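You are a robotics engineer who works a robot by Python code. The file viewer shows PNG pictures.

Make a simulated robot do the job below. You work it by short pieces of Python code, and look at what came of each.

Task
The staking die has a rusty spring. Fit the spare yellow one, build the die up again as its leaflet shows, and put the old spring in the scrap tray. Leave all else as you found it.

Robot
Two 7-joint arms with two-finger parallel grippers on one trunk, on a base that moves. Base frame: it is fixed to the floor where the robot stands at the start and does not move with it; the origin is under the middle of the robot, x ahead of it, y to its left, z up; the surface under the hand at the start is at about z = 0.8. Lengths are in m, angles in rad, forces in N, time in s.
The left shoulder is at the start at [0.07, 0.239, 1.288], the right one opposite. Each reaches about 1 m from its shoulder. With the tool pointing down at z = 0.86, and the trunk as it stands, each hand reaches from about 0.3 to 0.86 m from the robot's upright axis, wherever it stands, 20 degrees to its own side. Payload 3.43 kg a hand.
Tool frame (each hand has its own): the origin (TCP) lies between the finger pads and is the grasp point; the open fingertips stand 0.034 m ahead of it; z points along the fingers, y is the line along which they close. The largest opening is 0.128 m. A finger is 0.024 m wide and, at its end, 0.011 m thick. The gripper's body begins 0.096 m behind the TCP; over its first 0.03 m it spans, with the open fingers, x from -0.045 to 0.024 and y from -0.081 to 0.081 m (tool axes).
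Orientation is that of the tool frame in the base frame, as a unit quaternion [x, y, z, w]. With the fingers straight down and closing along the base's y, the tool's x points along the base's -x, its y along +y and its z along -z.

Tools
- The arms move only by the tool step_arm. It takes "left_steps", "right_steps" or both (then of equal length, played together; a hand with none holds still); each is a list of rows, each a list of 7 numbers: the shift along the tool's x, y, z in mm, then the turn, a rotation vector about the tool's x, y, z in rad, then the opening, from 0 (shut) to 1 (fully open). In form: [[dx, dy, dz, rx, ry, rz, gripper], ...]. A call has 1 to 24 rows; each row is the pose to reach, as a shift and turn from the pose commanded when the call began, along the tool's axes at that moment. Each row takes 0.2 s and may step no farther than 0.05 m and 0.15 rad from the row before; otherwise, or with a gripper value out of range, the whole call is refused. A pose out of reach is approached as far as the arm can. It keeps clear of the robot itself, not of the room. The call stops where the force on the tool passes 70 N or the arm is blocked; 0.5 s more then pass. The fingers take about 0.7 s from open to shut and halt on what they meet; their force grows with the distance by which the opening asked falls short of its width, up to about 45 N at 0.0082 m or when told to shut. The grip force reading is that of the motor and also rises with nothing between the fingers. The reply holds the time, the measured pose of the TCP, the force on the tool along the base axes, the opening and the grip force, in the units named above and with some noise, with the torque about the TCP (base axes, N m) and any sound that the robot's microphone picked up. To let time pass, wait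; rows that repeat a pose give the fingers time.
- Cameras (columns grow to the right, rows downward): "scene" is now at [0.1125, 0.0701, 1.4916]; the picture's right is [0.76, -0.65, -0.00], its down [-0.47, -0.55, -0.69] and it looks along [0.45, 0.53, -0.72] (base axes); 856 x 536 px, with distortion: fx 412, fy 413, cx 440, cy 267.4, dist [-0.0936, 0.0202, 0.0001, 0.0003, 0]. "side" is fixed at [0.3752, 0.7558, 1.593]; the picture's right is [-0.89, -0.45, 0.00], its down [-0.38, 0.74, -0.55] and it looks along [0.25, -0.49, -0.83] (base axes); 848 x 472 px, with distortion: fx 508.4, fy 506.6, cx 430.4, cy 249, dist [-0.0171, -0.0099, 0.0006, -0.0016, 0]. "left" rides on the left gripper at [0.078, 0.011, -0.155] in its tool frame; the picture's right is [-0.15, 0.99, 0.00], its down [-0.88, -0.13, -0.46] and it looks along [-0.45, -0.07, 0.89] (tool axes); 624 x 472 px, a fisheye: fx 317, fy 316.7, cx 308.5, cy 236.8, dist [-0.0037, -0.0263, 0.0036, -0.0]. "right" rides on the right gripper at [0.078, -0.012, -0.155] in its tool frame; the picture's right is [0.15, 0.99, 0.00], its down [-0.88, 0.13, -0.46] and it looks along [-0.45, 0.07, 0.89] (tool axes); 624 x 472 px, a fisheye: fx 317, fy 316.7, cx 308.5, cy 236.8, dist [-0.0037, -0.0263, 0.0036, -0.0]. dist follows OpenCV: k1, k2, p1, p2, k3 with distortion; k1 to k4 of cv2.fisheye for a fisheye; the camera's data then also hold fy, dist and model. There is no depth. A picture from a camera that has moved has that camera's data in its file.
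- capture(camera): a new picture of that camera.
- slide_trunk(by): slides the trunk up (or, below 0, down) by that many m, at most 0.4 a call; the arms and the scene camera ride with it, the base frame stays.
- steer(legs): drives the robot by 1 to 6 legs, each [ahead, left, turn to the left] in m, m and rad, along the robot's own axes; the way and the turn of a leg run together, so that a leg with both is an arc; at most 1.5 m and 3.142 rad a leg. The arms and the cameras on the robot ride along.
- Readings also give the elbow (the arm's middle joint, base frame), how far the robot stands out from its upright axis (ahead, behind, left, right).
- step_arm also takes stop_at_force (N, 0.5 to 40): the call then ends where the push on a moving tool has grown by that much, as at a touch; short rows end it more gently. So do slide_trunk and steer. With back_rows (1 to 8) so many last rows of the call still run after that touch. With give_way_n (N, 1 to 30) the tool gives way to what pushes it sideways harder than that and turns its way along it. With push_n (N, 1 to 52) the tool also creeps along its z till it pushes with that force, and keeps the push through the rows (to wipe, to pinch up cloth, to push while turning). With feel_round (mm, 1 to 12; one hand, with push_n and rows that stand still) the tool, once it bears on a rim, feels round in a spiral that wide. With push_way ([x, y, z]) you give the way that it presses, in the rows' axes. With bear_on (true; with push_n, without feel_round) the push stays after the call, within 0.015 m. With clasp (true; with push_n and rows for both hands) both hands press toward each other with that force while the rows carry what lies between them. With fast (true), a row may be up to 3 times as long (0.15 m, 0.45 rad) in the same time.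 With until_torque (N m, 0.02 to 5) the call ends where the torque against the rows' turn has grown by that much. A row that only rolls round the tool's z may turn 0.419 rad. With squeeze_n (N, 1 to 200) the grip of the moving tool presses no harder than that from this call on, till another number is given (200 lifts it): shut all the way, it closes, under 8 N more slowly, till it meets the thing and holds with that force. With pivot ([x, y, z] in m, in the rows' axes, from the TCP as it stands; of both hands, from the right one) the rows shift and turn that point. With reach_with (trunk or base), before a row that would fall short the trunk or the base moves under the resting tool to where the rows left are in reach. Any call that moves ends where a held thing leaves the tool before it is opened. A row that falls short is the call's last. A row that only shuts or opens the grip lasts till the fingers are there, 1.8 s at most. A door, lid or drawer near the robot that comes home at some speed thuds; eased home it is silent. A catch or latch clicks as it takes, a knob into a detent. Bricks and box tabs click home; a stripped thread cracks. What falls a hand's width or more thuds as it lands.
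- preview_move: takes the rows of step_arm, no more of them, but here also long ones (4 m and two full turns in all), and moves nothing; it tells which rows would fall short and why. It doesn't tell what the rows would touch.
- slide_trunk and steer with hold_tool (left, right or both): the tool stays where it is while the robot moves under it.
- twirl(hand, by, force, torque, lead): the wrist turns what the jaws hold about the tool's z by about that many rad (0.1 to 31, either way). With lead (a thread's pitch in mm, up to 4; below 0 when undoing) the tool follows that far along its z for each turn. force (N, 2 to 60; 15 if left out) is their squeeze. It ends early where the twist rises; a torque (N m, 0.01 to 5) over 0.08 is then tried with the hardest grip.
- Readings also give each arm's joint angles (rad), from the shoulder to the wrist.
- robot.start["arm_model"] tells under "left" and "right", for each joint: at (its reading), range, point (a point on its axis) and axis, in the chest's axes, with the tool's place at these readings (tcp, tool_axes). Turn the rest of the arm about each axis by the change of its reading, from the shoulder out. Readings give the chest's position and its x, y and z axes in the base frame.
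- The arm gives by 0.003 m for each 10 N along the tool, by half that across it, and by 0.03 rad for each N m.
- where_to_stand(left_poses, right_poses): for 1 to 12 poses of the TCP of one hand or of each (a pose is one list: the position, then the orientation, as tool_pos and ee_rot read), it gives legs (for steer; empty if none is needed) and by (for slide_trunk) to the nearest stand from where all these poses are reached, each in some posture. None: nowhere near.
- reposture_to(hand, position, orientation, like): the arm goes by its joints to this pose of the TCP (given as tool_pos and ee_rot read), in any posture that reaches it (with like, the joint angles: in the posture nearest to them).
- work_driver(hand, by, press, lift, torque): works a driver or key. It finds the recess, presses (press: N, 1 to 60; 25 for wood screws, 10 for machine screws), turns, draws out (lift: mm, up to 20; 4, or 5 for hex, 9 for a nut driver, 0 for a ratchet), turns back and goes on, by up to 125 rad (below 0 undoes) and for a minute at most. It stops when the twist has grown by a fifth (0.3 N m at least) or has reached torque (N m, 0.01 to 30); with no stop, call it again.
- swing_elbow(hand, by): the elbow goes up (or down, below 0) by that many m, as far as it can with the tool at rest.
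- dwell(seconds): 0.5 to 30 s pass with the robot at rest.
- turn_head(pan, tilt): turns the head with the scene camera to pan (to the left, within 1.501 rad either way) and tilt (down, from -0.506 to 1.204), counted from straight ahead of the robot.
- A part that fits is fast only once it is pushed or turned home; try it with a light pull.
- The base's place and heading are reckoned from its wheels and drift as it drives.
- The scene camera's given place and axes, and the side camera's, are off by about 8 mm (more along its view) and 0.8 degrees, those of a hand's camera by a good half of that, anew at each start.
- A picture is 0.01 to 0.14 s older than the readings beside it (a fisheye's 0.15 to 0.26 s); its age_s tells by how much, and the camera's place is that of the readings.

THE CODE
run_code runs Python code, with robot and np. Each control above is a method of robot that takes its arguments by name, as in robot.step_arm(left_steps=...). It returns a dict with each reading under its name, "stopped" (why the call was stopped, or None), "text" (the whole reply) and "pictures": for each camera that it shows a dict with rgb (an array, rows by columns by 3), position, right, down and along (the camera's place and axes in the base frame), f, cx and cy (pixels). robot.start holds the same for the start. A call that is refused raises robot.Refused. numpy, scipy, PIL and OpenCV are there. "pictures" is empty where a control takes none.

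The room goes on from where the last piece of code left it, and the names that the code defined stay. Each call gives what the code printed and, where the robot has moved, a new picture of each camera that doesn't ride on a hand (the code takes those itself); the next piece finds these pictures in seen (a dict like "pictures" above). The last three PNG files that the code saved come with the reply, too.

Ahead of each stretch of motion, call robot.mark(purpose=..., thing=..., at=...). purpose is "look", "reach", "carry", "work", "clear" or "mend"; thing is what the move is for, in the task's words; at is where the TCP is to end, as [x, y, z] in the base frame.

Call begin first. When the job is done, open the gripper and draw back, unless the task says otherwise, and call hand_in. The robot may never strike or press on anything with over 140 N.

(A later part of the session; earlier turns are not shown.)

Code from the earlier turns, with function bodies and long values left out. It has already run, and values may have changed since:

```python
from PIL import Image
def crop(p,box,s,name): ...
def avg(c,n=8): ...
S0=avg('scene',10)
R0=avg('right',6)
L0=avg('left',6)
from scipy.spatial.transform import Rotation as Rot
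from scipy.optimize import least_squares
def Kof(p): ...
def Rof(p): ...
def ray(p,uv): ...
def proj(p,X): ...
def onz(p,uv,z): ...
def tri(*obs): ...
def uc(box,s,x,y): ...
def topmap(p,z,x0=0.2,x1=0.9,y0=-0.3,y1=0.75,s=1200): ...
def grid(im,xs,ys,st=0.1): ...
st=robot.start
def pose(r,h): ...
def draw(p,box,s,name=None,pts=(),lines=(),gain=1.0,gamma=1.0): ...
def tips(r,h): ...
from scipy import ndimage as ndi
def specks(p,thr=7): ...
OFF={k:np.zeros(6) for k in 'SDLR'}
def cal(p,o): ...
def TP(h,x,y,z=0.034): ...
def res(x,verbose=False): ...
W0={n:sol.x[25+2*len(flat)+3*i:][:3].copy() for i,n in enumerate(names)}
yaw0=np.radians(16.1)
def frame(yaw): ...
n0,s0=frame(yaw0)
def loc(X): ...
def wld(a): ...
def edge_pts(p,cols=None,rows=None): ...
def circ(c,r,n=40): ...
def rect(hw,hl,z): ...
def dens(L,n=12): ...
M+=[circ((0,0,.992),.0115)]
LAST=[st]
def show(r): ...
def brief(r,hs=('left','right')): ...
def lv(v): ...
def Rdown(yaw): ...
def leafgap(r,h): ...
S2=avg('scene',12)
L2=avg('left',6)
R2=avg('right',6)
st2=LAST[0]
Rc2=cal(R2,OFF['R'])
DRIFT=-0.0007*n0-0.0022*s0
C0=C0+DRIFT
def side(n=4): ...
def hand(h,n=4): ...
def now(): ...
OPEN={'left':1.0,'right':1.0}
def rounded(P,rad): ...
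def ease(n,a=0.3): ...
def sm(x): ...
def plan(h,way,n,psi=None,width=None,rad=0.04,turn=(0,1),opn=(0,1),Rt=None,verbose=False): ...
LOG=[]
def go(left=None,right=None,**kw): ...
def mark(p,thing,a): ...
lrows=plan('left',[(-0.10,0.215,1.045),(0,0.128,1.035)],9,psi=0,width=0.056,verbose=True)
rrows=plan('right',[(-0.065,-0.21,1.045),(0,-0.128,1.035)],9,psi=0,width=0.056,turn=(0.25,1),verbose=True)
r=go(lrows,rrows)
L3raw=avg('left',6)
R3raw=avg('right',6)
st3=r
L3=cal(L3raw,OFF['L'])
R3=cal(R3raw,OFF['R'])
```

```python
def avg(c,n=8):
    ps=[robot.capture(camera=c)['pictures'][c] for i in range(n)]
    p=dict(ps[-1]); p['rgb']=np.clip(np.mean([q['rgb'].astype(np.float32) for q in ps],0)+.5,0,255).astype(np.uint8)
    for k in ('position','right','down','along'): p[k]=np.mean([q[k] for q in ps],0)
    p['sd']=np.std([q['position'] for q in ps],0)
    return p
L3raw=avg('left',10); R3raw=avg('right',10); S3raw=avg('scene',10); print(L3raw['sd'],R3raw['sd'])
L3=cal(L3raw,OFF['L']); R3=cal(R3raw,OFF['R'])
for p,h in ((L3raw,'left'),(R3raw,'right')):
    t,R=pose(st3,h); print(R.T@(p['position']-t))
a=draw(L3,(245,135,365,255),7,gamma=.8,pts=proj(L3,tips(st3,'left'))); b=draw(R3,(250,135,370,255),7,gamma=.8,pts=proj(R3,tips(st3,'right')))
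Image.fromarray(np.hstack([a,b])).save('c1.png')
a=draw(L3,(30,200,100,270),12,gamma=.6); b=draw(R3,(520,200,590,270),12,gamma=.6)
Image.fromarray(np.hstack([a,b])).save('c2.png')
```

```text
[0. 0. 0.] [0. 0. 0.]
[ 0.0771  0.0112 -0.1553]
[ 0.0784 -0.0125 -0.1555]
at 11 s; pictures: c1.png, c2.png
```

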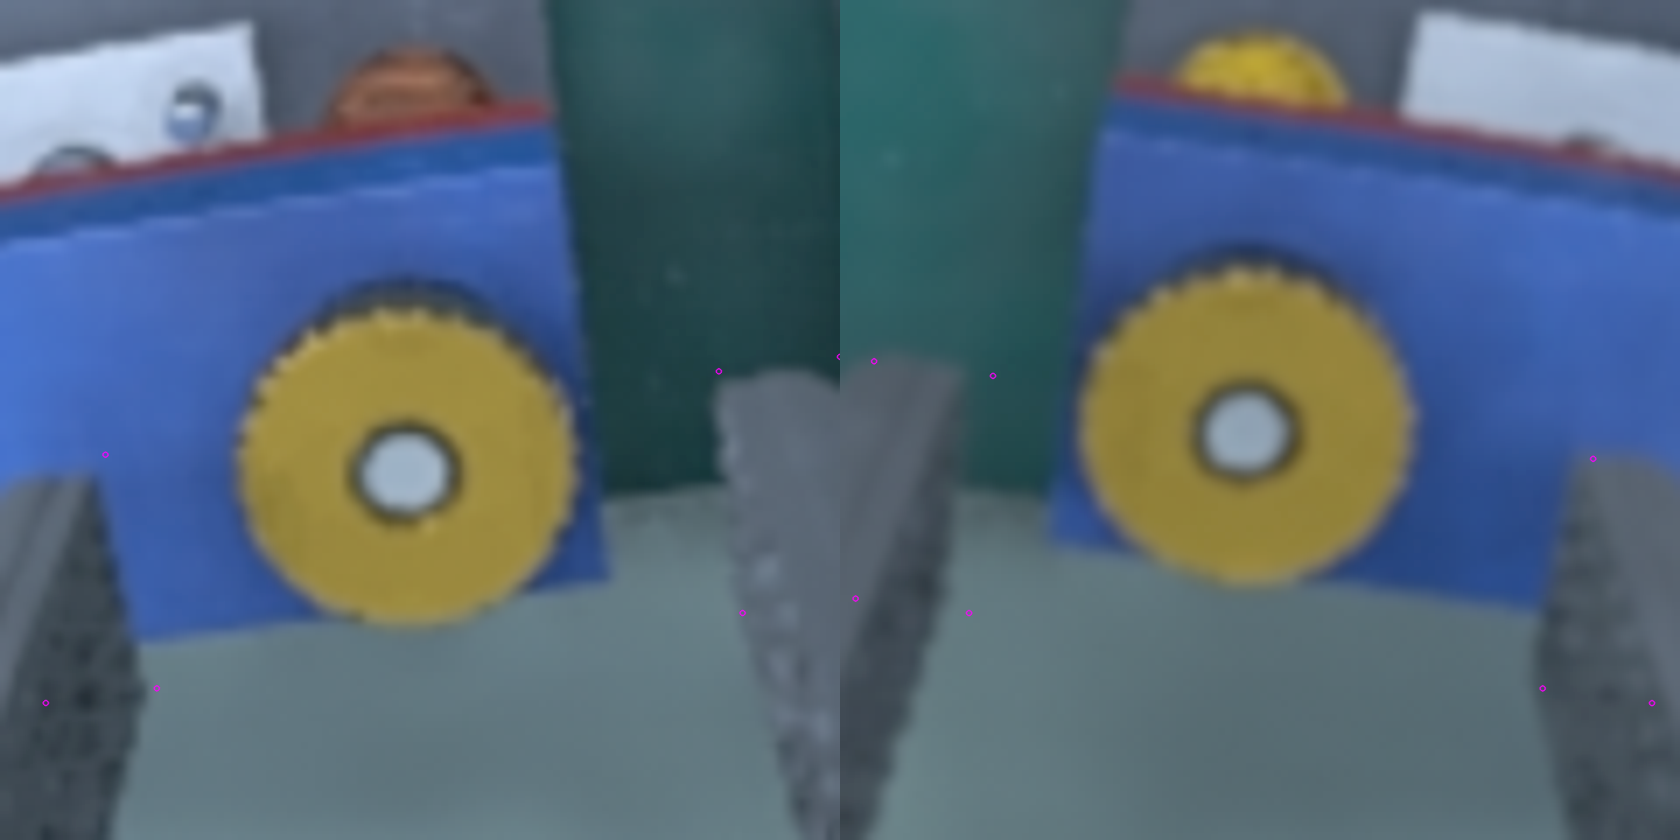

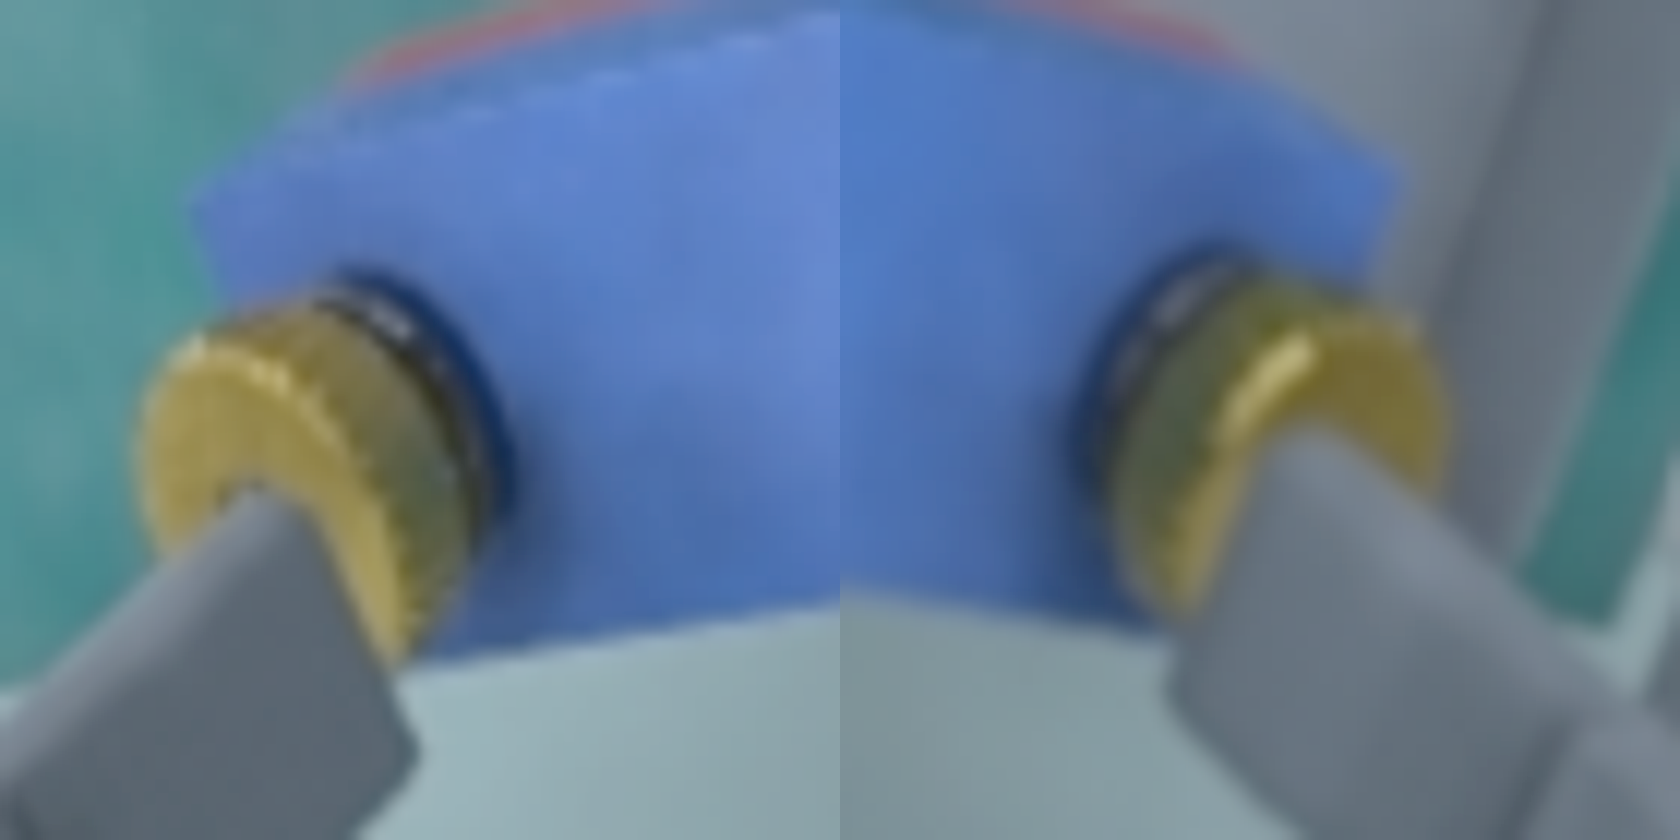

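```python
def camnom(h):
    sg=1 if h=='left' else -1
    al=np.array([-0.4497,-sg*0.0668,0.8907]); al/=np.linalg.norm(al)
    ri=np.array([-sg*0.1469,0.9892,0]); ri-=al*(ri@al); ri/=np.linalg.norm(ri)
    return -al*0.155/al[2], np.array([ri,np.cross(al,ri),al]).T
def toolfromcam(p,h):
    c,Rc_=camnom(h); R=Rof(p)@Rc_.T; return p['position']-R@c,R
for s_,pl,pr in ((st,L0,R0),(st2,L2,R2),(st3,L3raw,R3raw)):
    for h,p in (('left',pl),('right',pr)):
        t,R=toolfromcam(p,h); t2,R2_=pose(s_,h)
        print(h,np.round(R2_.T@(t-t2)*1000,2),np.round(Rot.from_matrix(R2_.T@R).as_rotvec()*1000,1),loc(t))
def fitcircle(p,c0,r0,z,chan,sign=-1,span=0.004,angs=None,ret=False):
    """edge of a disc in the plane z; chan: rgb weights; sign: -1 when brighter inside"""
    im=p['rgb'].astype(np.float32)@np.array(chan,np.float32); c=np.array(c0[:2],float); r=r0
    angs=np.radians(np.arange(0,360,6)) if angs is None else np.radians(angs)
    for it in range(3):
        pts=[]
        for a in angs:
            rr=np.linspace(r-span,r+span,61); d=np.array([np.cos(a),np.sin(a)])
            uv=proj(p,wld(np.c_[c+rr[:,None]*d,np.full(61,z)]))
            v=ndi.map_coordinates(im,[uv[:,1],uv[:,0]],order=3,prefilter=True) if False else ndi.map_coordinates(im,[uv[:,1],uv[:,0]],order=1)
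            g=sign*ndi.gaussian_filter1d(v,2.5,order=1); w=np.clip(g-0.6*g.max(),0,None)
            if g.max()>0: pts.append(c+d*(w@rr)/w.sum())
        pts=np.array(pts)
        s=least_squares(lambda x:(np.linalg.norm(pts-x[:2],axis=1)-x[2])*1000,np.r_[c,r],loss='cauchy',f_scale=0.25)
        c,r=s.x[:2],s.x[2]; span=max(span*0.7,0.002)
    return np.r_[c,z],r,np.median(np.abs(s.fun))
Y=(0.7,0.5,-1.0)
for p,sg in ((L3,1),(R3,-1)):
    print('outer',fitcircle(p,(0,sg*.128),.018,.976,Y))
    print('outer back half',fitcircle(p,(0,sg*.128),.018,.976,Y,angs=np.arange(-110,111,5)))
    c=fitcircle(p,(0,sg*.128),.018,.976,Y)[0]
    print('hole',fitcircle(p,c,.0058,.976,(1,1,-1.2),sign=1,span=0.002))
    print('post',fitcircle(p,c,.0045,.976,(0,0,1),span=0.002))
print(loc(tri((L3,uc((245,135),7,407,473)),(R3,uc((520,200),12,1325-840,435)))[0]))
print(loc(tri((R3,uc((250,135),7,1247-840,433)),(L3,uc((30,200),12,255,510)))[0]))
```

```text
left [-0.27  0.58 -0.56] [0.7 0.6 1.8] [-0.1581  0.2702  0.9942]
right [-1.11  0.6   0.77] [ 0.2 -0.4 -0.1] [-0.0716 -0.2169  0.9706]
left [0.82 1.91 0.2 ] [-1.   1.9  0.4] [-0.1603  0.2712  0.9941]
right [-0.87  0.16  0.31] [-0.  -1.5  0.1] [-0.0712 -0.2166  0.9708]
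left [-1.44 -0.12 -0.42] [-1.3 -1.8 -1. ] [0.0009 0.1295 1.0349]
right [-0.07 -1.24 -0.63] [ 1.5 -1.2  2.3] [-0.0012 -0.1288  1.0364]
outer (array([0.0023, 0.1268, 0.976 ]), np.float64(0.01721614436462248), np.float64(0.09467032440703405))
outer back half (array([0.0023, 0.1269, 0.976 ]), np.float64(0.01721900051529324), np.float64(0.07021489849541596))
hole (array([0.0026, 0.1268, 0.976 ]), np.float64(0.005757623217469047), np.float64(0.08294791250676056))
post (array([0.0025, 0.1268, 0.976 ]), np.float64(0.004102615428283053), np.float64(0.08389686094169074))
outer (array([-0.0022, -0.1307,  0.976 ]), np.float64(0.01712225551151735), np.float64(0.10256314555506102))
outer back half (array([-0.0021, -0.1307,  0.976 ]), np.float64(0.01708235435355246), np.float64(0.08689623441315852))
hole (array([-0.0018, -0.1307,  0.976 ]), np.float64(0.005726570296249452), np.float64(0.06401556849435852))
post (array([-0.0018, -0.1307,  0.976 ]), np.float64(0.004059832365192529), np.float64(0.054531113996765176))
[-0.0017  0.1268  0.9745]
[-0.0012 -0.1305  0.9761]
at 11 s; pictures: none, as the robot has not moved
```

```python
def nutmodel(c): 
    return [circ((c[0],c[1],z),r) for z,r in ((.976,.017),(.964,.017),(.958,.015),(.952,.015))]
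a=draw(L3,(30,200,100,270),12,gamma=.6,lines=[proj(L3,wld(m)) for m in nutmodel((0.0,-0.1295))])
b=draw(R3,(520,200,590,270),12,gamma=.6,lines=[proj(R3,wld(m)) for m in nutmodel((-0.002,0.126))])
Image.fromarray(np.hstack([a,b])).save('c1.png')
a=draw(S0,(505,228,540,263),22,gamma=.6); b=draw(S0,(641,280,676,315),22,gamma=.6)
Image.fromarray(np.hstack([a,b])).save('c2.png')
# plate corners in both hand cameras
bl=(245,135); brr=(250,135)
for nm,ob in {'LB':((L3,uc(bl,7,612,580)),),'LF':((L3,uc(bl,7,556,166)),(R3,uc((520,200),12,1405-840,175))),'RF':((R3,uc(brr,7,1103-840,128)),(L3,uc((30,200),12,187,205))),'RB':((R3,uc(brr,7,1048-840,543)),)}.items():
    print(nm,[loc(onz(p,uv,0.952)) for p,uv in ob], (loc(tri(*ob)[0]),tri(*ob)[1]) if len(ob)>1 else '')
```

```text
LB [array([0.0283, 0.1469, 0.952 ])] 
LF [array([-0.0215,  0.1465,  0.952 ]), array([-0.0252,  0.1487,  0.952 ])] (array([-0.0239,  0.1465,  0.9543]), [array([-0.3, -2.3]), array([-0.3,  1.6])])
RF [array([-0.0265, -0.1503,  0.952 ]), array([-0.0221, -0.1533,  0.952 ])] (array([-0.0248, -0.1502,  0.9541]), [array([-0.3,  2.8]), array([-0.4, -1.9])])
RB [array([ 0.0238, -0.1507,  0.952 ])]
at 11 s; pictures: c1.png, c2.png
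```

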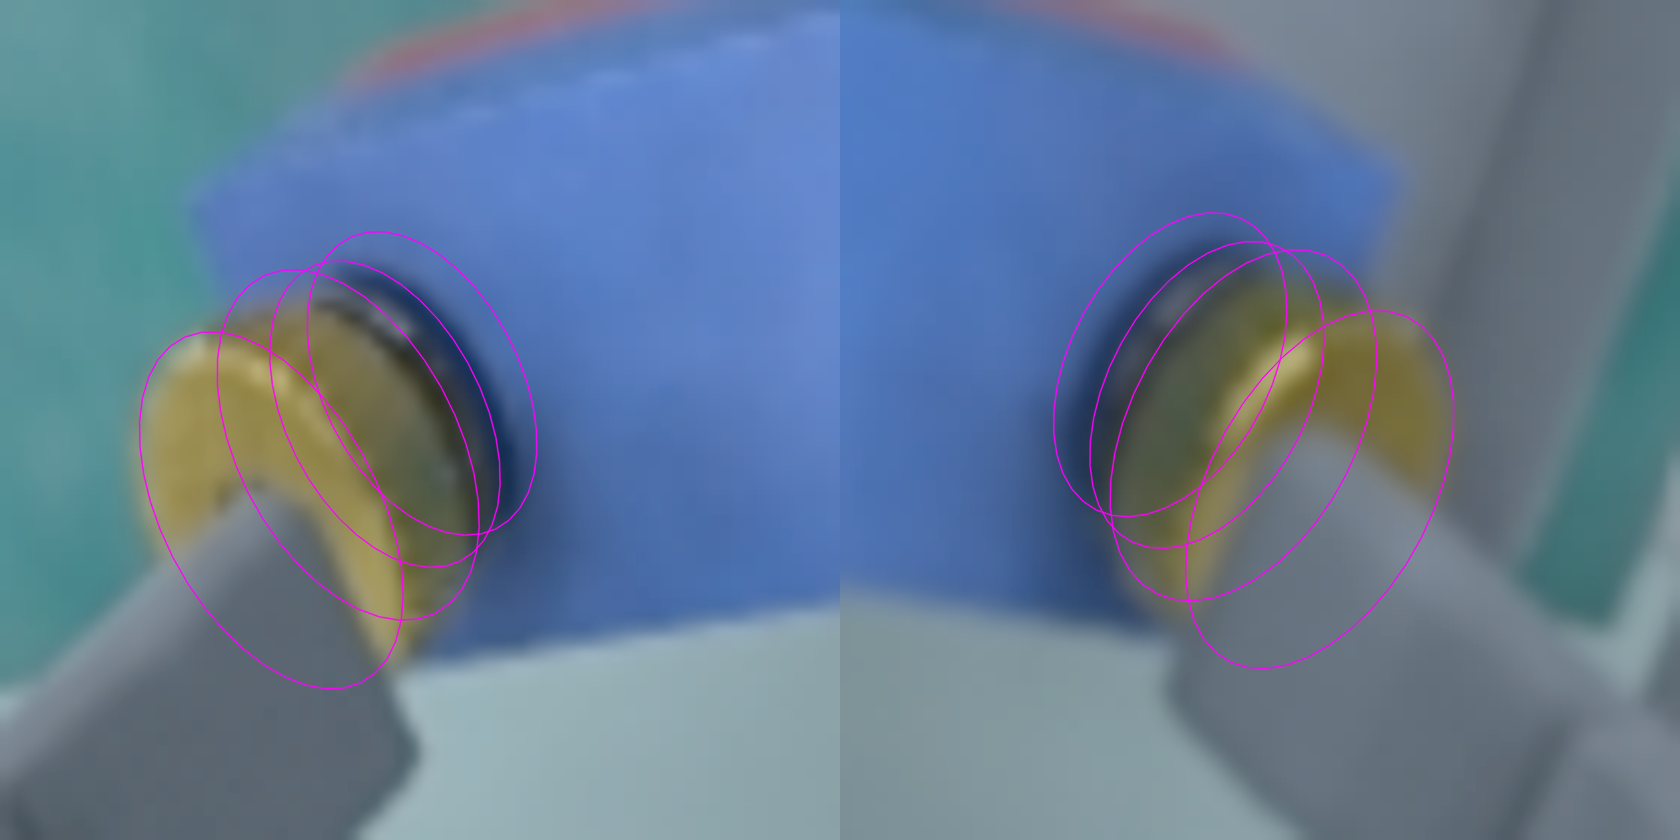

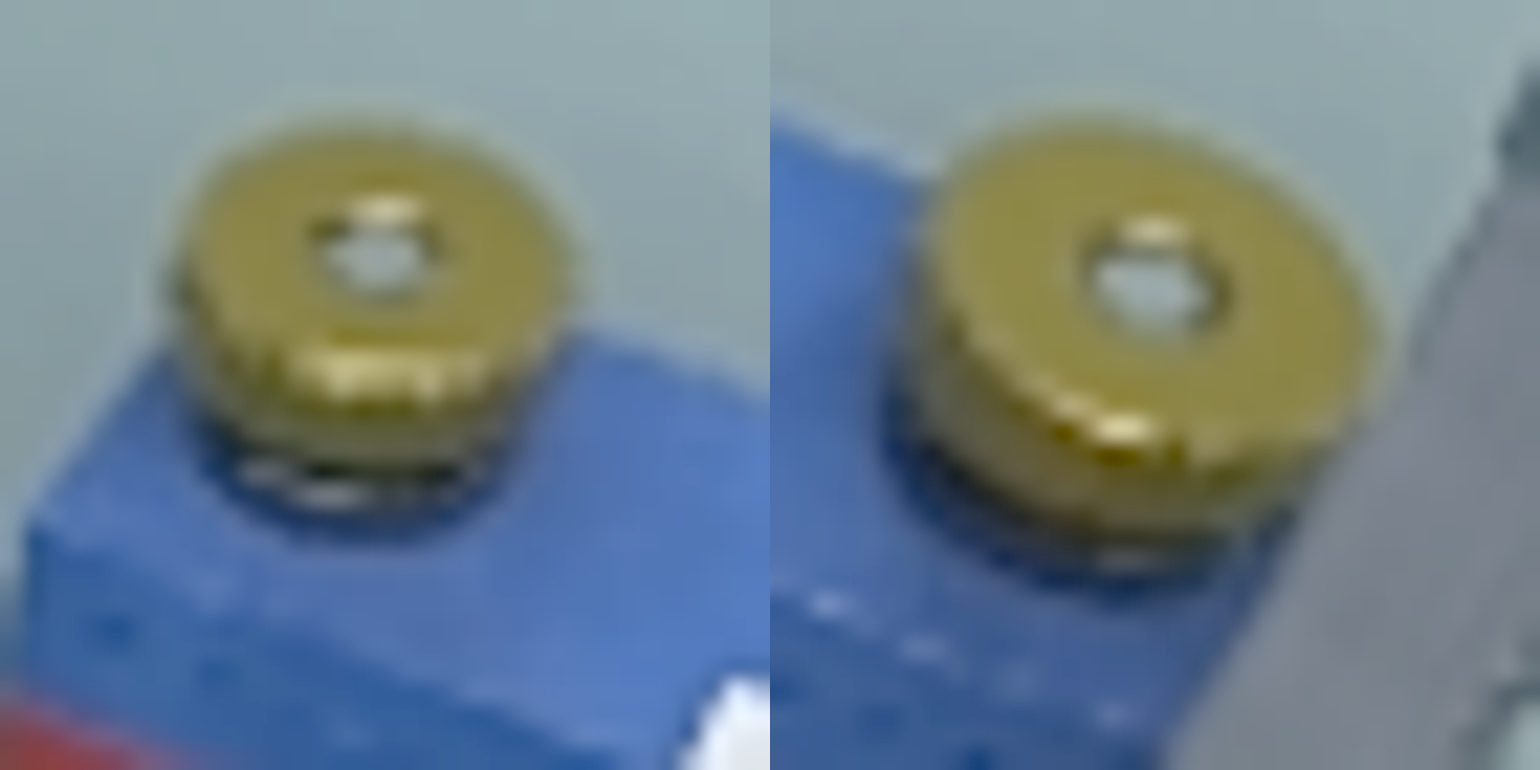

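```python
def campose(h):
    return toolfromcam(robot.capture(camera=h)['pictures'][h],h)
def plan(h,way,n,psi=None,width=None,rad=0.04,turn=(0,1),opn=(0,1),Rt=None,verbose=False,a=0.3):
    t0,R0_=campose(h)
    Pp=rounded([t0]+[wld(w) for w in way],rad)
    L=np.r_[0,np.cumsum(np.linalg.norm(np.diff(Pp,axis=0),axis=1))]
    if Rt is None: Rt=R0_ if psi is None else Rdown(yaw0+np.radians(psi))
    rv=Rot.from_matrix(R0_.T@Rt).as_rotvec()
    g0=OPEN[h]; g1=g0 if width is None else width/0.128
    rows=[]
    for k,u in enumerate(ease(n,a)):
        p=np.array([np.interp(u*L[-1],L,Pp[:,i]) for i in range(3)])
        f=np.clip((u-turn[0])/(turn[1]-turn[0]),0,1); g=g0+(g1-g0)*np.clip((u-opn[0])/(opn[1]-opn[0]),0,1)
        rows.append([*(R0_.T@(p-t0)*1000),*(rv*f),float(np.clip(g,0,1))])
        if verbose: print(loc(p),round(np.degrees(np.linalg.norm(rv*f)),1),round(g*.128,3))
    rows=np.array(rows); d=np.diff(np.vstack([np.zeros(7),rows]),axis=0)
    print(h,'len',round(L[-1],3),'max step mm',np.linalg.norm(d[:,:3],axis=1).max().round(1),'rad',np.linalg.norm(d[:,3:6],axis=1).max().round(3))
    return rows.tolist()
def where(h):
    t,R=campose(h); e=Rot.from_matrix(R@Rdown(yaw0).T).as_rotvec()
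    psi=np.degrees(np.arctan2(-R[:,0]@s0,-R[:,0]@n0)); z=R[:,2]
    print('   cam-derived',h,loc(t),'psi',round(psi,2),'z lean (n,s) deg',np.round(np.degrees([z@n0,z@s0]),2)); return loc(t)
lrows=plan('left',[(0.0023,0.1268,0.997)],4,psi=0,width=0.044)
rrows=plan('right',[(-0.002,-0.1307,0.997)],4,psi=0,width=0.044)
mark('reach','knurled nuts of the staking die',(0.002,0.127,0.997))
r=go(lrows,rrows); st4=r
where('left');where('right')
L4raw=avg('left',6); R4raw=avg('right',6)
L4=cal(L4raw,OFF['L']); R4=cal(R4raw,OFF['R'])
def tips2(p,h,o):
    t,R=toolfromcam(p,h); return np.array([t+R@np.array([x,sy*o/2,0.034]) for sy in(-1,1) for x in(.012,-.012)])
for p,sg in ((L4,1),(R4,-1)):
    c=fitcircle(p,(0.002*sg,sg*.128-.002),.017,.976,Y); print('outer',c)
    print('hole',fitcircle(p,c[0],.0058,.976,(1,1,-1.2),sign=1,span=0.002))
a=draw(L4,(245,160,365,280),7,gamma=.8,pts=proj(L4,tips2(L4raw,'left',r['left_opening']))); b=draw(R4,(250,160,370,280),7,gamma=.8,pts=proj(R4,tips2(R4raw,'right',r['right_opening'])))
Image.fromarray(np.hstack([a,b])).save('c1.png')
```

```text
left len 0.038 max step mm 13.4 rad 0.002
right len 0.039 max step mm 13.9 rad 0.001
  > left joints allow a turn about the tool's z of: [3.84, -2.967]
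  > right joints allow a turn about the tool's z of: [2.967, -3.84]
t=12.5 left loc [-0.0007  0.1263  0.9962] rot(n,s,z)deg [-0.21  0.15 -0.  ] open 0.0436 grip 0.1 F(n,s,z) [ 0.4  1.  -0.2] M [-0.01  0.    0.02] elbow [-0.2747  0.3303  1.2073]
t=12.5 right loc [-0.0018 -0.1302  0.9963] rot(n,s,z)deg [ 0.  0. -0.] open 0.0443 grip 0.1 F(n,s,z) [-0.2  0.1  0.2] M [ 0.    0.01 -0.01] elbow [-0.2567 -0.358   1.2167]
   cam-derived left [0.0006 0.1269 0.9967] psi 0.07 z lean (n,s) deg [ 0.   -0.08]
   cam-derived right [-0.0024 -0.1306  0.9962] psi -0.04 z lean (n,s) deg [ 0.07 -0.11]
outer (array([0.0019, 0.1267, 0.976 ]), np.float64(0.017119576577805887), np.float64(0.09919453803122584))
hole (array([0.0022, 0.1267, 0.976 ]), np.float64(0.005651335268344076), np.float64(0.11800610221102689))
outer (array([-0.0007, -0.1303,  0.976 ]), np.float64(0.016981398262175235), np.float64(0.08498691551684506))
hole (array([-0.0003, -0.1303,  0.976 ]), np.float64(0.0057292341735437294), np.float64(0.05915518856836836))
at 12 s; pictures: scene, side, c1.png
```

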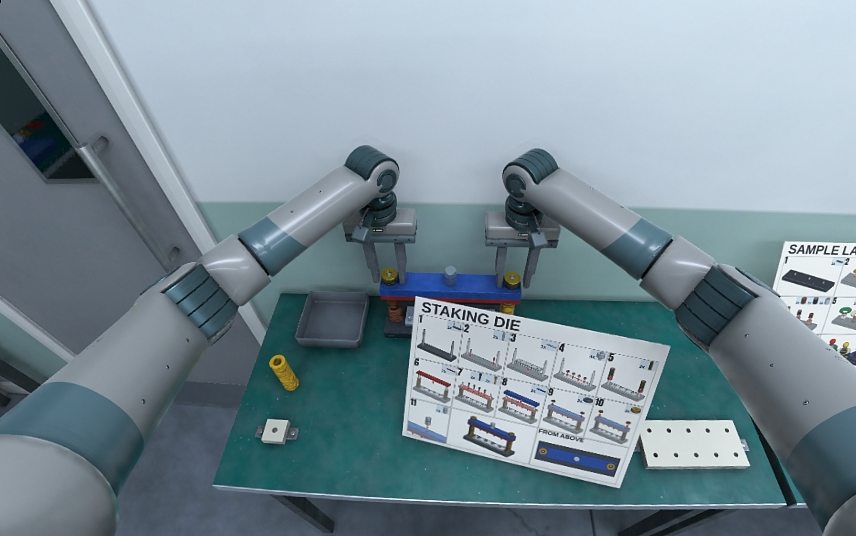

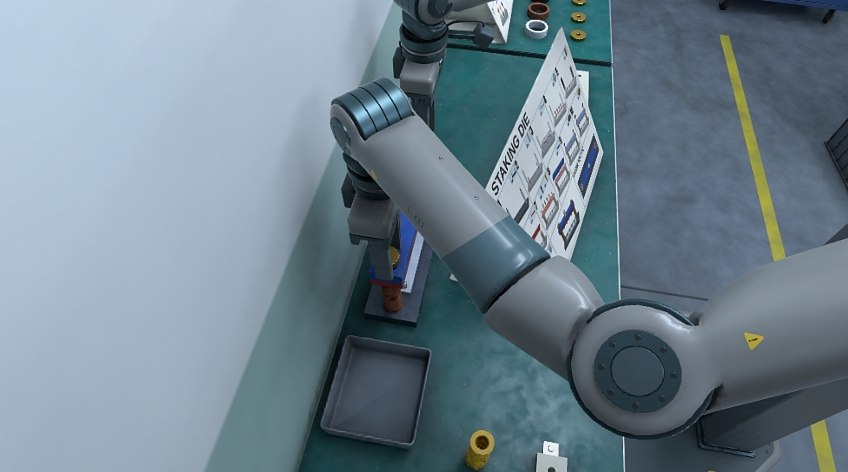

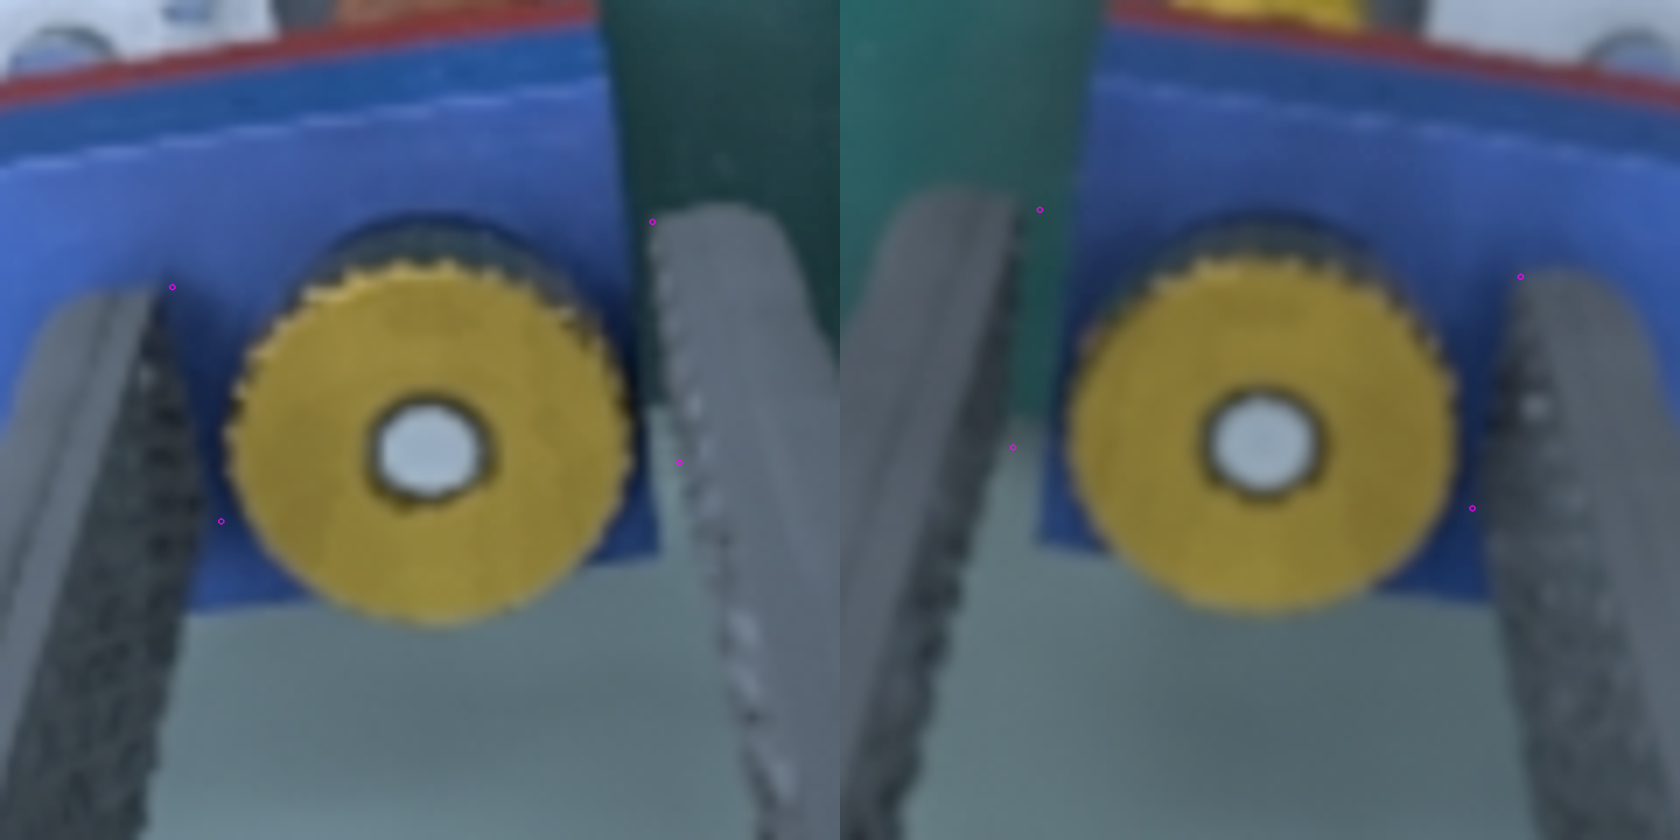

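```python
def rel(h,dl,n,width=None,rot=(0,0,0),hold=0,a=0.3):
    """shift dl (local n,s,z in m) and turn rot (local axes, deg) from the commanded pose"""
    t0,R0_=campose(h); dv=R0_.T@(wld(dl)-C0)*1000; rv=R0_.T@(wld(np.radians(rot))-C0)
    g0=OPEN[h]; g1=g0 if width is None else width/0.128
    us=list(ease(n,a))+[1]*hold
    return [[*map(float,dv*u),*map(float,rv*u),float(g0+(g1-g0)*u)] for u in us]
def shut(rows,g=0.0,k=1): return rows+[rows[-1][:6]+[g]]*k
mark('reach','knurled nuts of the staking die',(0.002,0.127,0.997))
r=go(shut(rel('left',(0.001,0.0004,0),1)),shut(rel('right',(0.0018,0.0008,0),1)),squeeze_n=20)
where('left');where('right')
```

```text
> left joints allow a turn about the tool's z of: [3.84, -2.967]
  > right joints allow a turn about the tool's z of: [2.967, -3.84]
t=14.0 left loc [0.0002 0.1261 0.9973] rot(n,s,z)deg [-0.08  0.24 -0.  ] open 0.0334 grip 16.6 F(n,s,z) [-1.5 -0.2 -0.1] M [ 0.03 -0.05 -0.06] elbow [-0.2729  0.329   1.2105]
t=14.0 right loc [-0.002  -0.1288  0.9962] rot(n,s,z)deg [0.02 0.11 0.11] open 0.0333 grip 17.0 F(n,s,z) [-1.4 -0.  -0.4] M [-0.15  0.    0.  ] elbow [-0.2539 -0.355   1.219 ]
   cam-derived left [0.0013 0.1269 0.9973] psi 0.12 z lean (n,s) deg [-0.2  -0.11]
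   cam-derived right [-0.0002 -0.1299  0.9966] psi -0.02 z lean (n,s) deg [-0.03 -0.21]
at 14 s; pictures: scene, side
```

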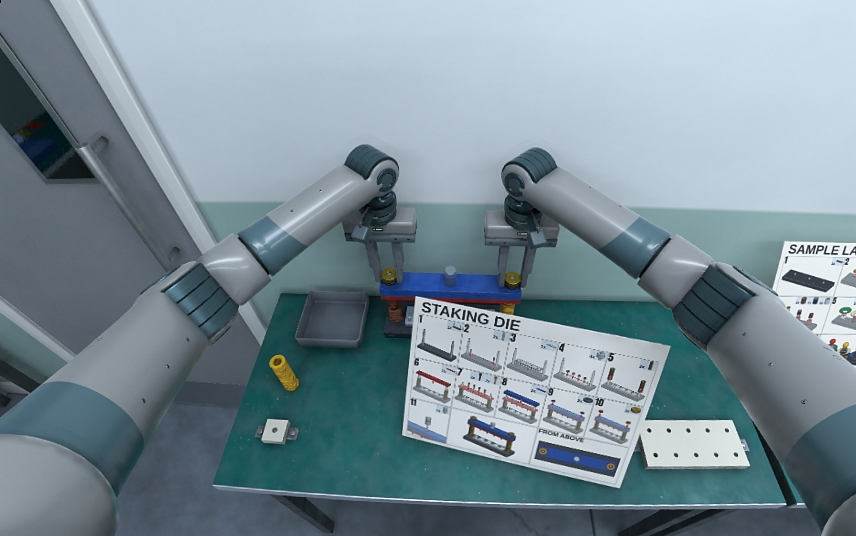

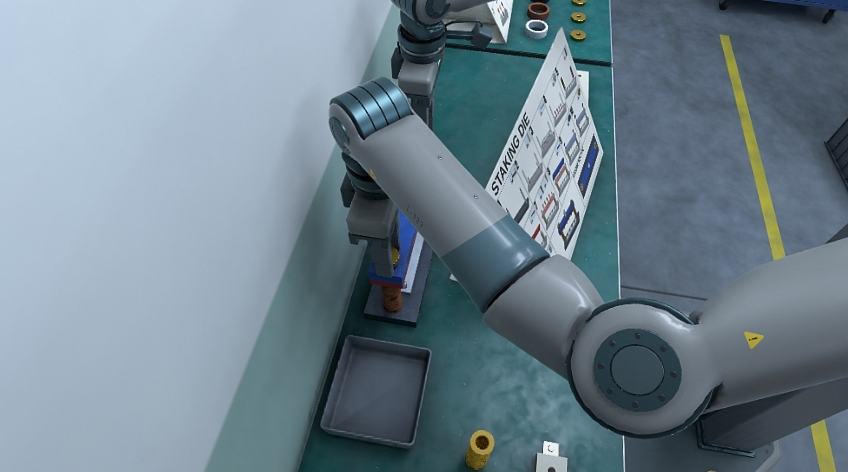

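```python
OPEN['left']=OPEN['right']=0.0
mark('work','left knurled nut',(0.0013,0.1269,0.998))
r=robot.twirl(hand='left',by=-1.9,force=25,torque=1.0,lead=-1.5); brief(r); print(r['left_joint angles'])
where('left')
p=hand('left'); draw(p,(200,120,420,320),5,'c1.png',gamma=.8)
```

```text
> fingers rolled: -1.902
  > strokes: 2
t=22.8 left loc [0.0021 0.1277 0.9988] rot(n,s,z)deg [ -0.25   0.17 108.62] open 0.051 grip 0.0 F(n,s,z) [-0.4  0.9  0.3] M [-0.05  0.   -0.01] elbow [-0.294   0.2807  1.157 ]
t=22.8 right loc [-0.002  -0.1288  0.9962] rot(n,s,z)deg [-0.08  0.24  0.11] open 0.0333 grip 17.2 F(n,s,z) [ 0.2 -0.2  0.8] M [0.13 0.07 0.01] elbow [-0.2539 -0.355   1.219 ]
[0.846, 0.201, -0.621, 1.271, 0.611, -1.885, 2.431]
   cam-derived left [0.0009 0.1298 0.9982] psi 108.74 z lean (n,s) deg [ 0.1  -0.21]
at 23 s; pictures: scene, side, c1.png
```

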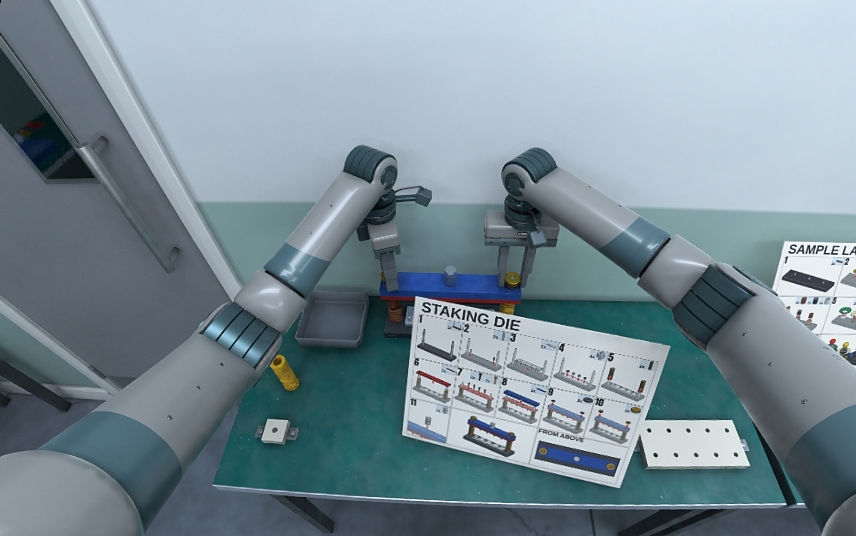

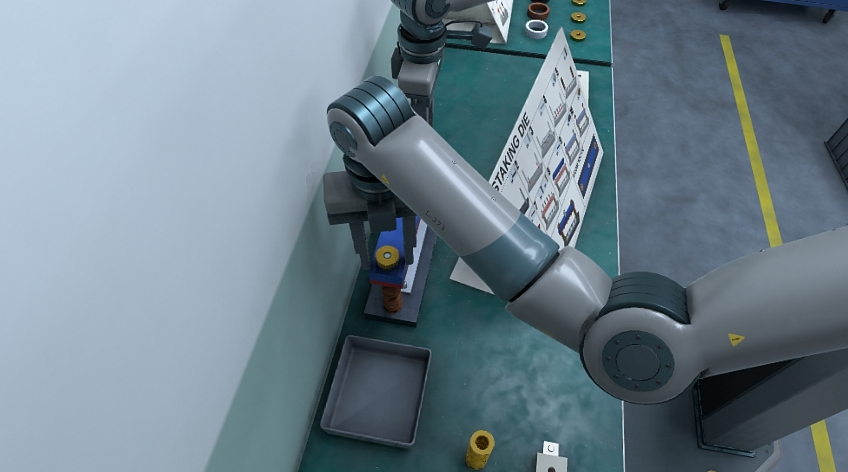

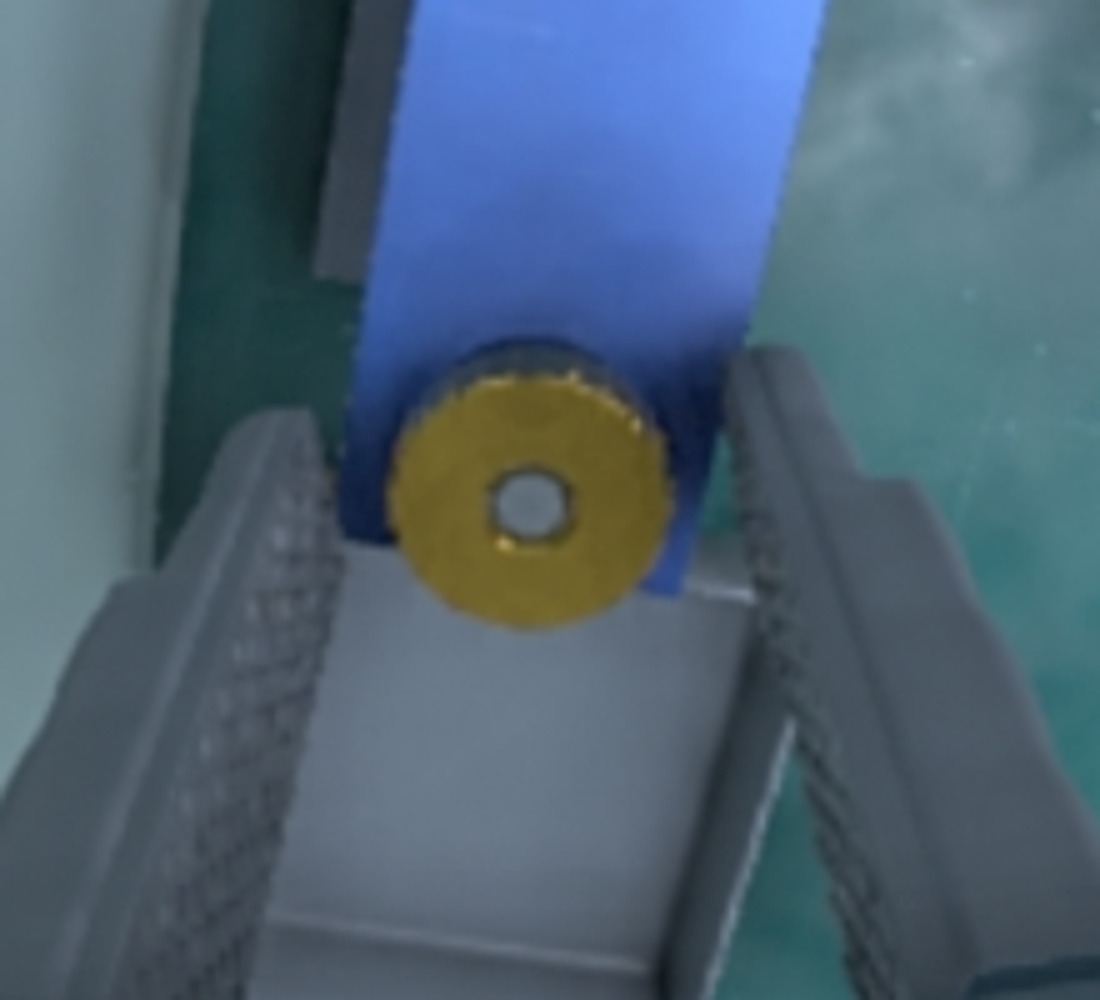

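```python
OPEN['left']=0.051/0.128
def psi_of(h):
    t,R=campose(h); return np.degrees(np.arctan2(-R[:,0]@s0,-R[:,0]@n0))
def rollprof(d,maxs=0.41):
    n=max(2,int(np.ceil(abs(d)/maxs)))
    while True:
        w=np.ones(n); 
        if n>3: w[0]=w[-1]=0.55
        s=w/w.sum()*d
        if abs(s).max()<=maxs: return np.cumsum(s)
        n+=1
def stroke_rows(h,back,fwd,dz_back=0.0,dz_fwd=0.0,gap=0.043,hold=2,opened=False):
    """back,fwd: changes of psi in deg; dz: rise in mm"""
    g=gap/0.128; rows=[]
    b=-np.radians(back); f=-np.radians(fwd)
    if not opened: rows.append([0,0,0,0,0,0,g])
    if abs(back)>0:
        for a in rollprof(b): rows.append([0,0,float(-dz_back*a/b),0,0,float(a),g])
    rows.append([0,0,float(-dz_back),0,0,float(b),0.0])
    for a in rollprof(f): rows.append([0,0,float(-dz_back-dz_fwd*a/f),0,0,float(b+a),0.0])
    rows+=[list(rows[-1])]*hold
    return rows
def nutstate(h,c0,z0,name=None):
    p=hand(h,4)
    o=fitcircle(p,c0,.017,z0,Y); q=fitcircle(p,o[0],.0042,z0,(0,0,1),span=0.0025)
    t,R=campose(h); tl=loc(t)
    print('   nut centre - tool (n,s mm)',np.round((o[0]-tl)[:2]*1000,2),'r',round(o[1]*1000,2),'post-nut in tool x,y',np.round((R.T@(wld(q[0])-wld(o[0])))[:2]*1000,2),'post r',round(q[1]*1000,2))
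    if name: draw(p,(225,140,385,300),6,name,gamma=.8)
    return p
nutstate('left',(0.001,0.127),0.9765)
rows=stroke_rows('left',-110-psi_of('left'),180,dz_back=-0.5,dz_fwd=1.5,opened=True); print(len(rows))
try: r=go(rows)
except robot.Refused as e: print('refused',e)
where('left'); nutstate('left',(0.001,0.127),0.977,'c1.png')
```

```text
nut centre - tool (n,s mm) [ 0.2  -0.41] r 16.99 post-nut in tool x,y [-0.08  0.04] post r 4.02
23
  > left joints allow a turn about the tool's z of: [5.061, -1.745]
t=28.7 left loc [0.0009 0.1278 0.9996] rot(n,s,z)deg [-0.35  0.17 69.85] open 0.0328 grip 16.6 F(n,s,z) [-0.4  2.2 -0.6] M [ 0.06  0.06 -0.04] elbow [-0.2895  0.3047  1.1747]
   cam-derived left [0.0017 0.1281 1.0001] psi 70.01 z lean (n,s) deg [ 0.06 -0.24]
   nut centre - tool (n,s mm) [0.57 0.05] r 17.12 post-nut in tool x,y [ 0.39 -0.15] post r 4.11
at 29 s; pictures: scene, side, c1.png
```

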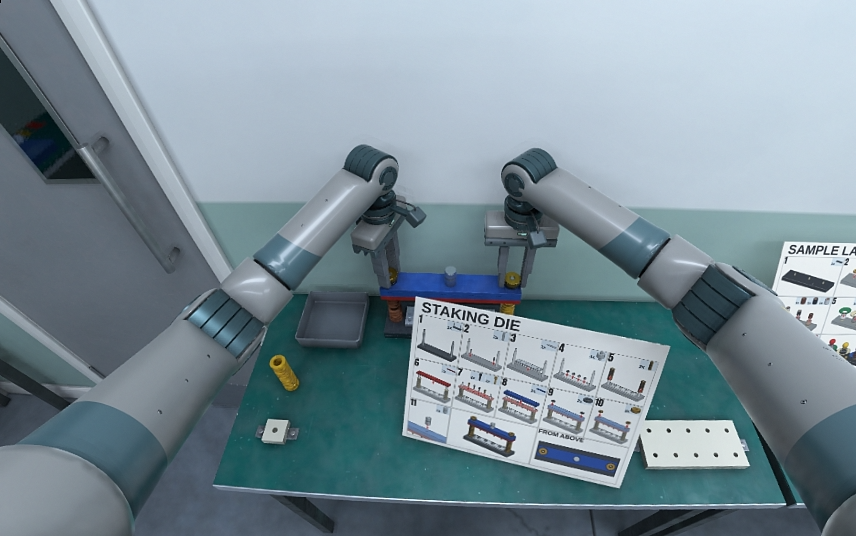

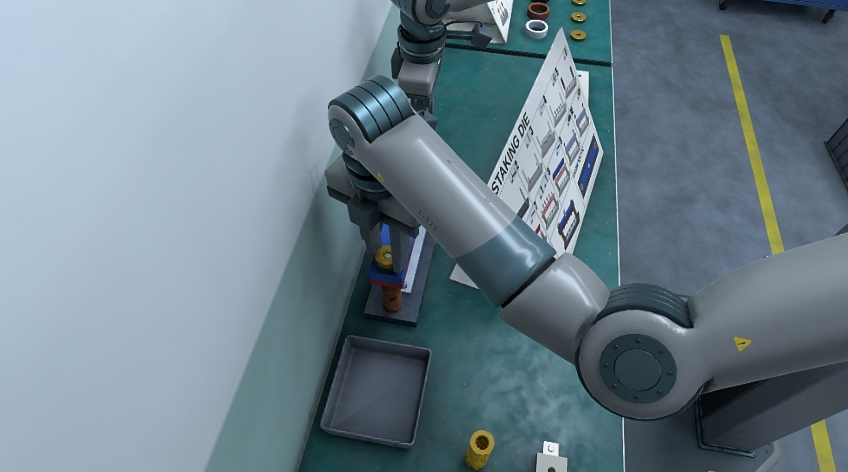

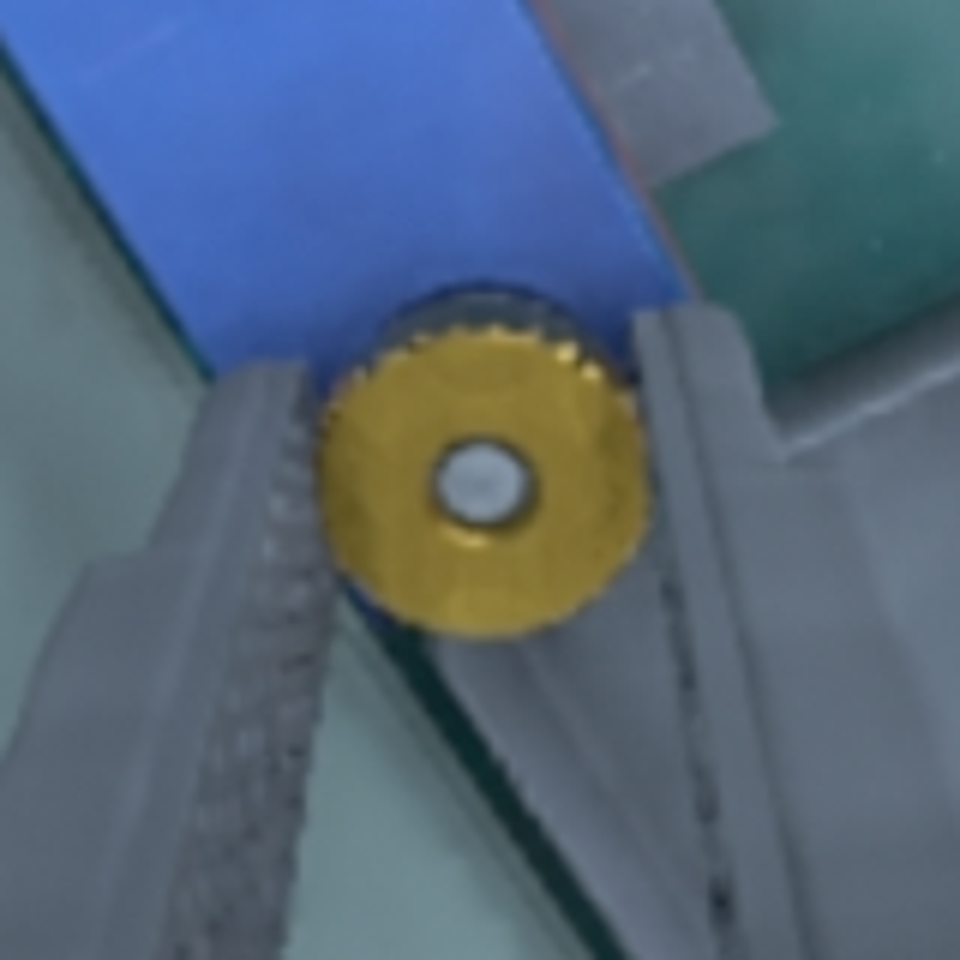

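```python
nutstate('right',(0,-0.130),0.976)
mark('work','right knurled nut',(0,-0.13,0.998))
rows=[[0,0,0,0,0,0,0.0]]+[[0,0,-0.6*a/1.92,0,0,-a,0.0] for a in (0.08,0.22,0.45,0.75,1.1,1.45,1.75,1.92)]
rows+=[list(rows[-1])]*2
r=go(None,rows,squeeze_n=40); brief(r,['left']); print(leafgap(r,'right'))
where('right'); nutstate('right',(0,-0.130),0.9765,'c1.png'); nutstate('left',(0.001,0.127),0.977)
```

```text
nut centre - tool (n,s mm) [ 0.4  -0.91] r 17.01 post-nut in tool x,y [-0.21  0.11] post r 4.12
  > right joints allow a turn about the tool's z of: [4.887, -1.92]
t=31.1 right loc [ 0.0004 -0.1308  0.9962] rot(n,s,z)deg [ -0.27   0.04 110.15] open 0.0333 grip 34.7 F(n,s,z) [ 5.2 -2.5  0.2] M [-0.09 -0.29 -0.05] elbow [-0.2425 -0.3705  1.2583]
  > right joints allow a turn about the tool's z of: [4.887, -1.92]
t=31.1 left loc [0.0009 0.1278 0.9996] rot(n,s,z)deg [-0.35  0.17 69.85] open 0.0328 grip 17.1 F(n,s,z) [-1.8  2.9  1.1] M [ 0.13  0.06 -0.05] elbow [-0.2886  0.2995  1.1726]
0.189
   cam-derived right [ 0.0007 -0.1284  0.9965] psi 110.06 z lean (n,s) deg [-0.  -0.1]
   nut centre - tool (n,s mm) [0.59 0.49] r 16.77 post-nut in tool x,y [ 0.14 -0.14] post r 4.15
   nut centre - tool (n,s mm) [0.59 0.04] r 17.12 post-nut in tool x,y [ 0.39 -0.1 ] post r 4.08
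at 31 s; pictures: scene, side, c1.png
```

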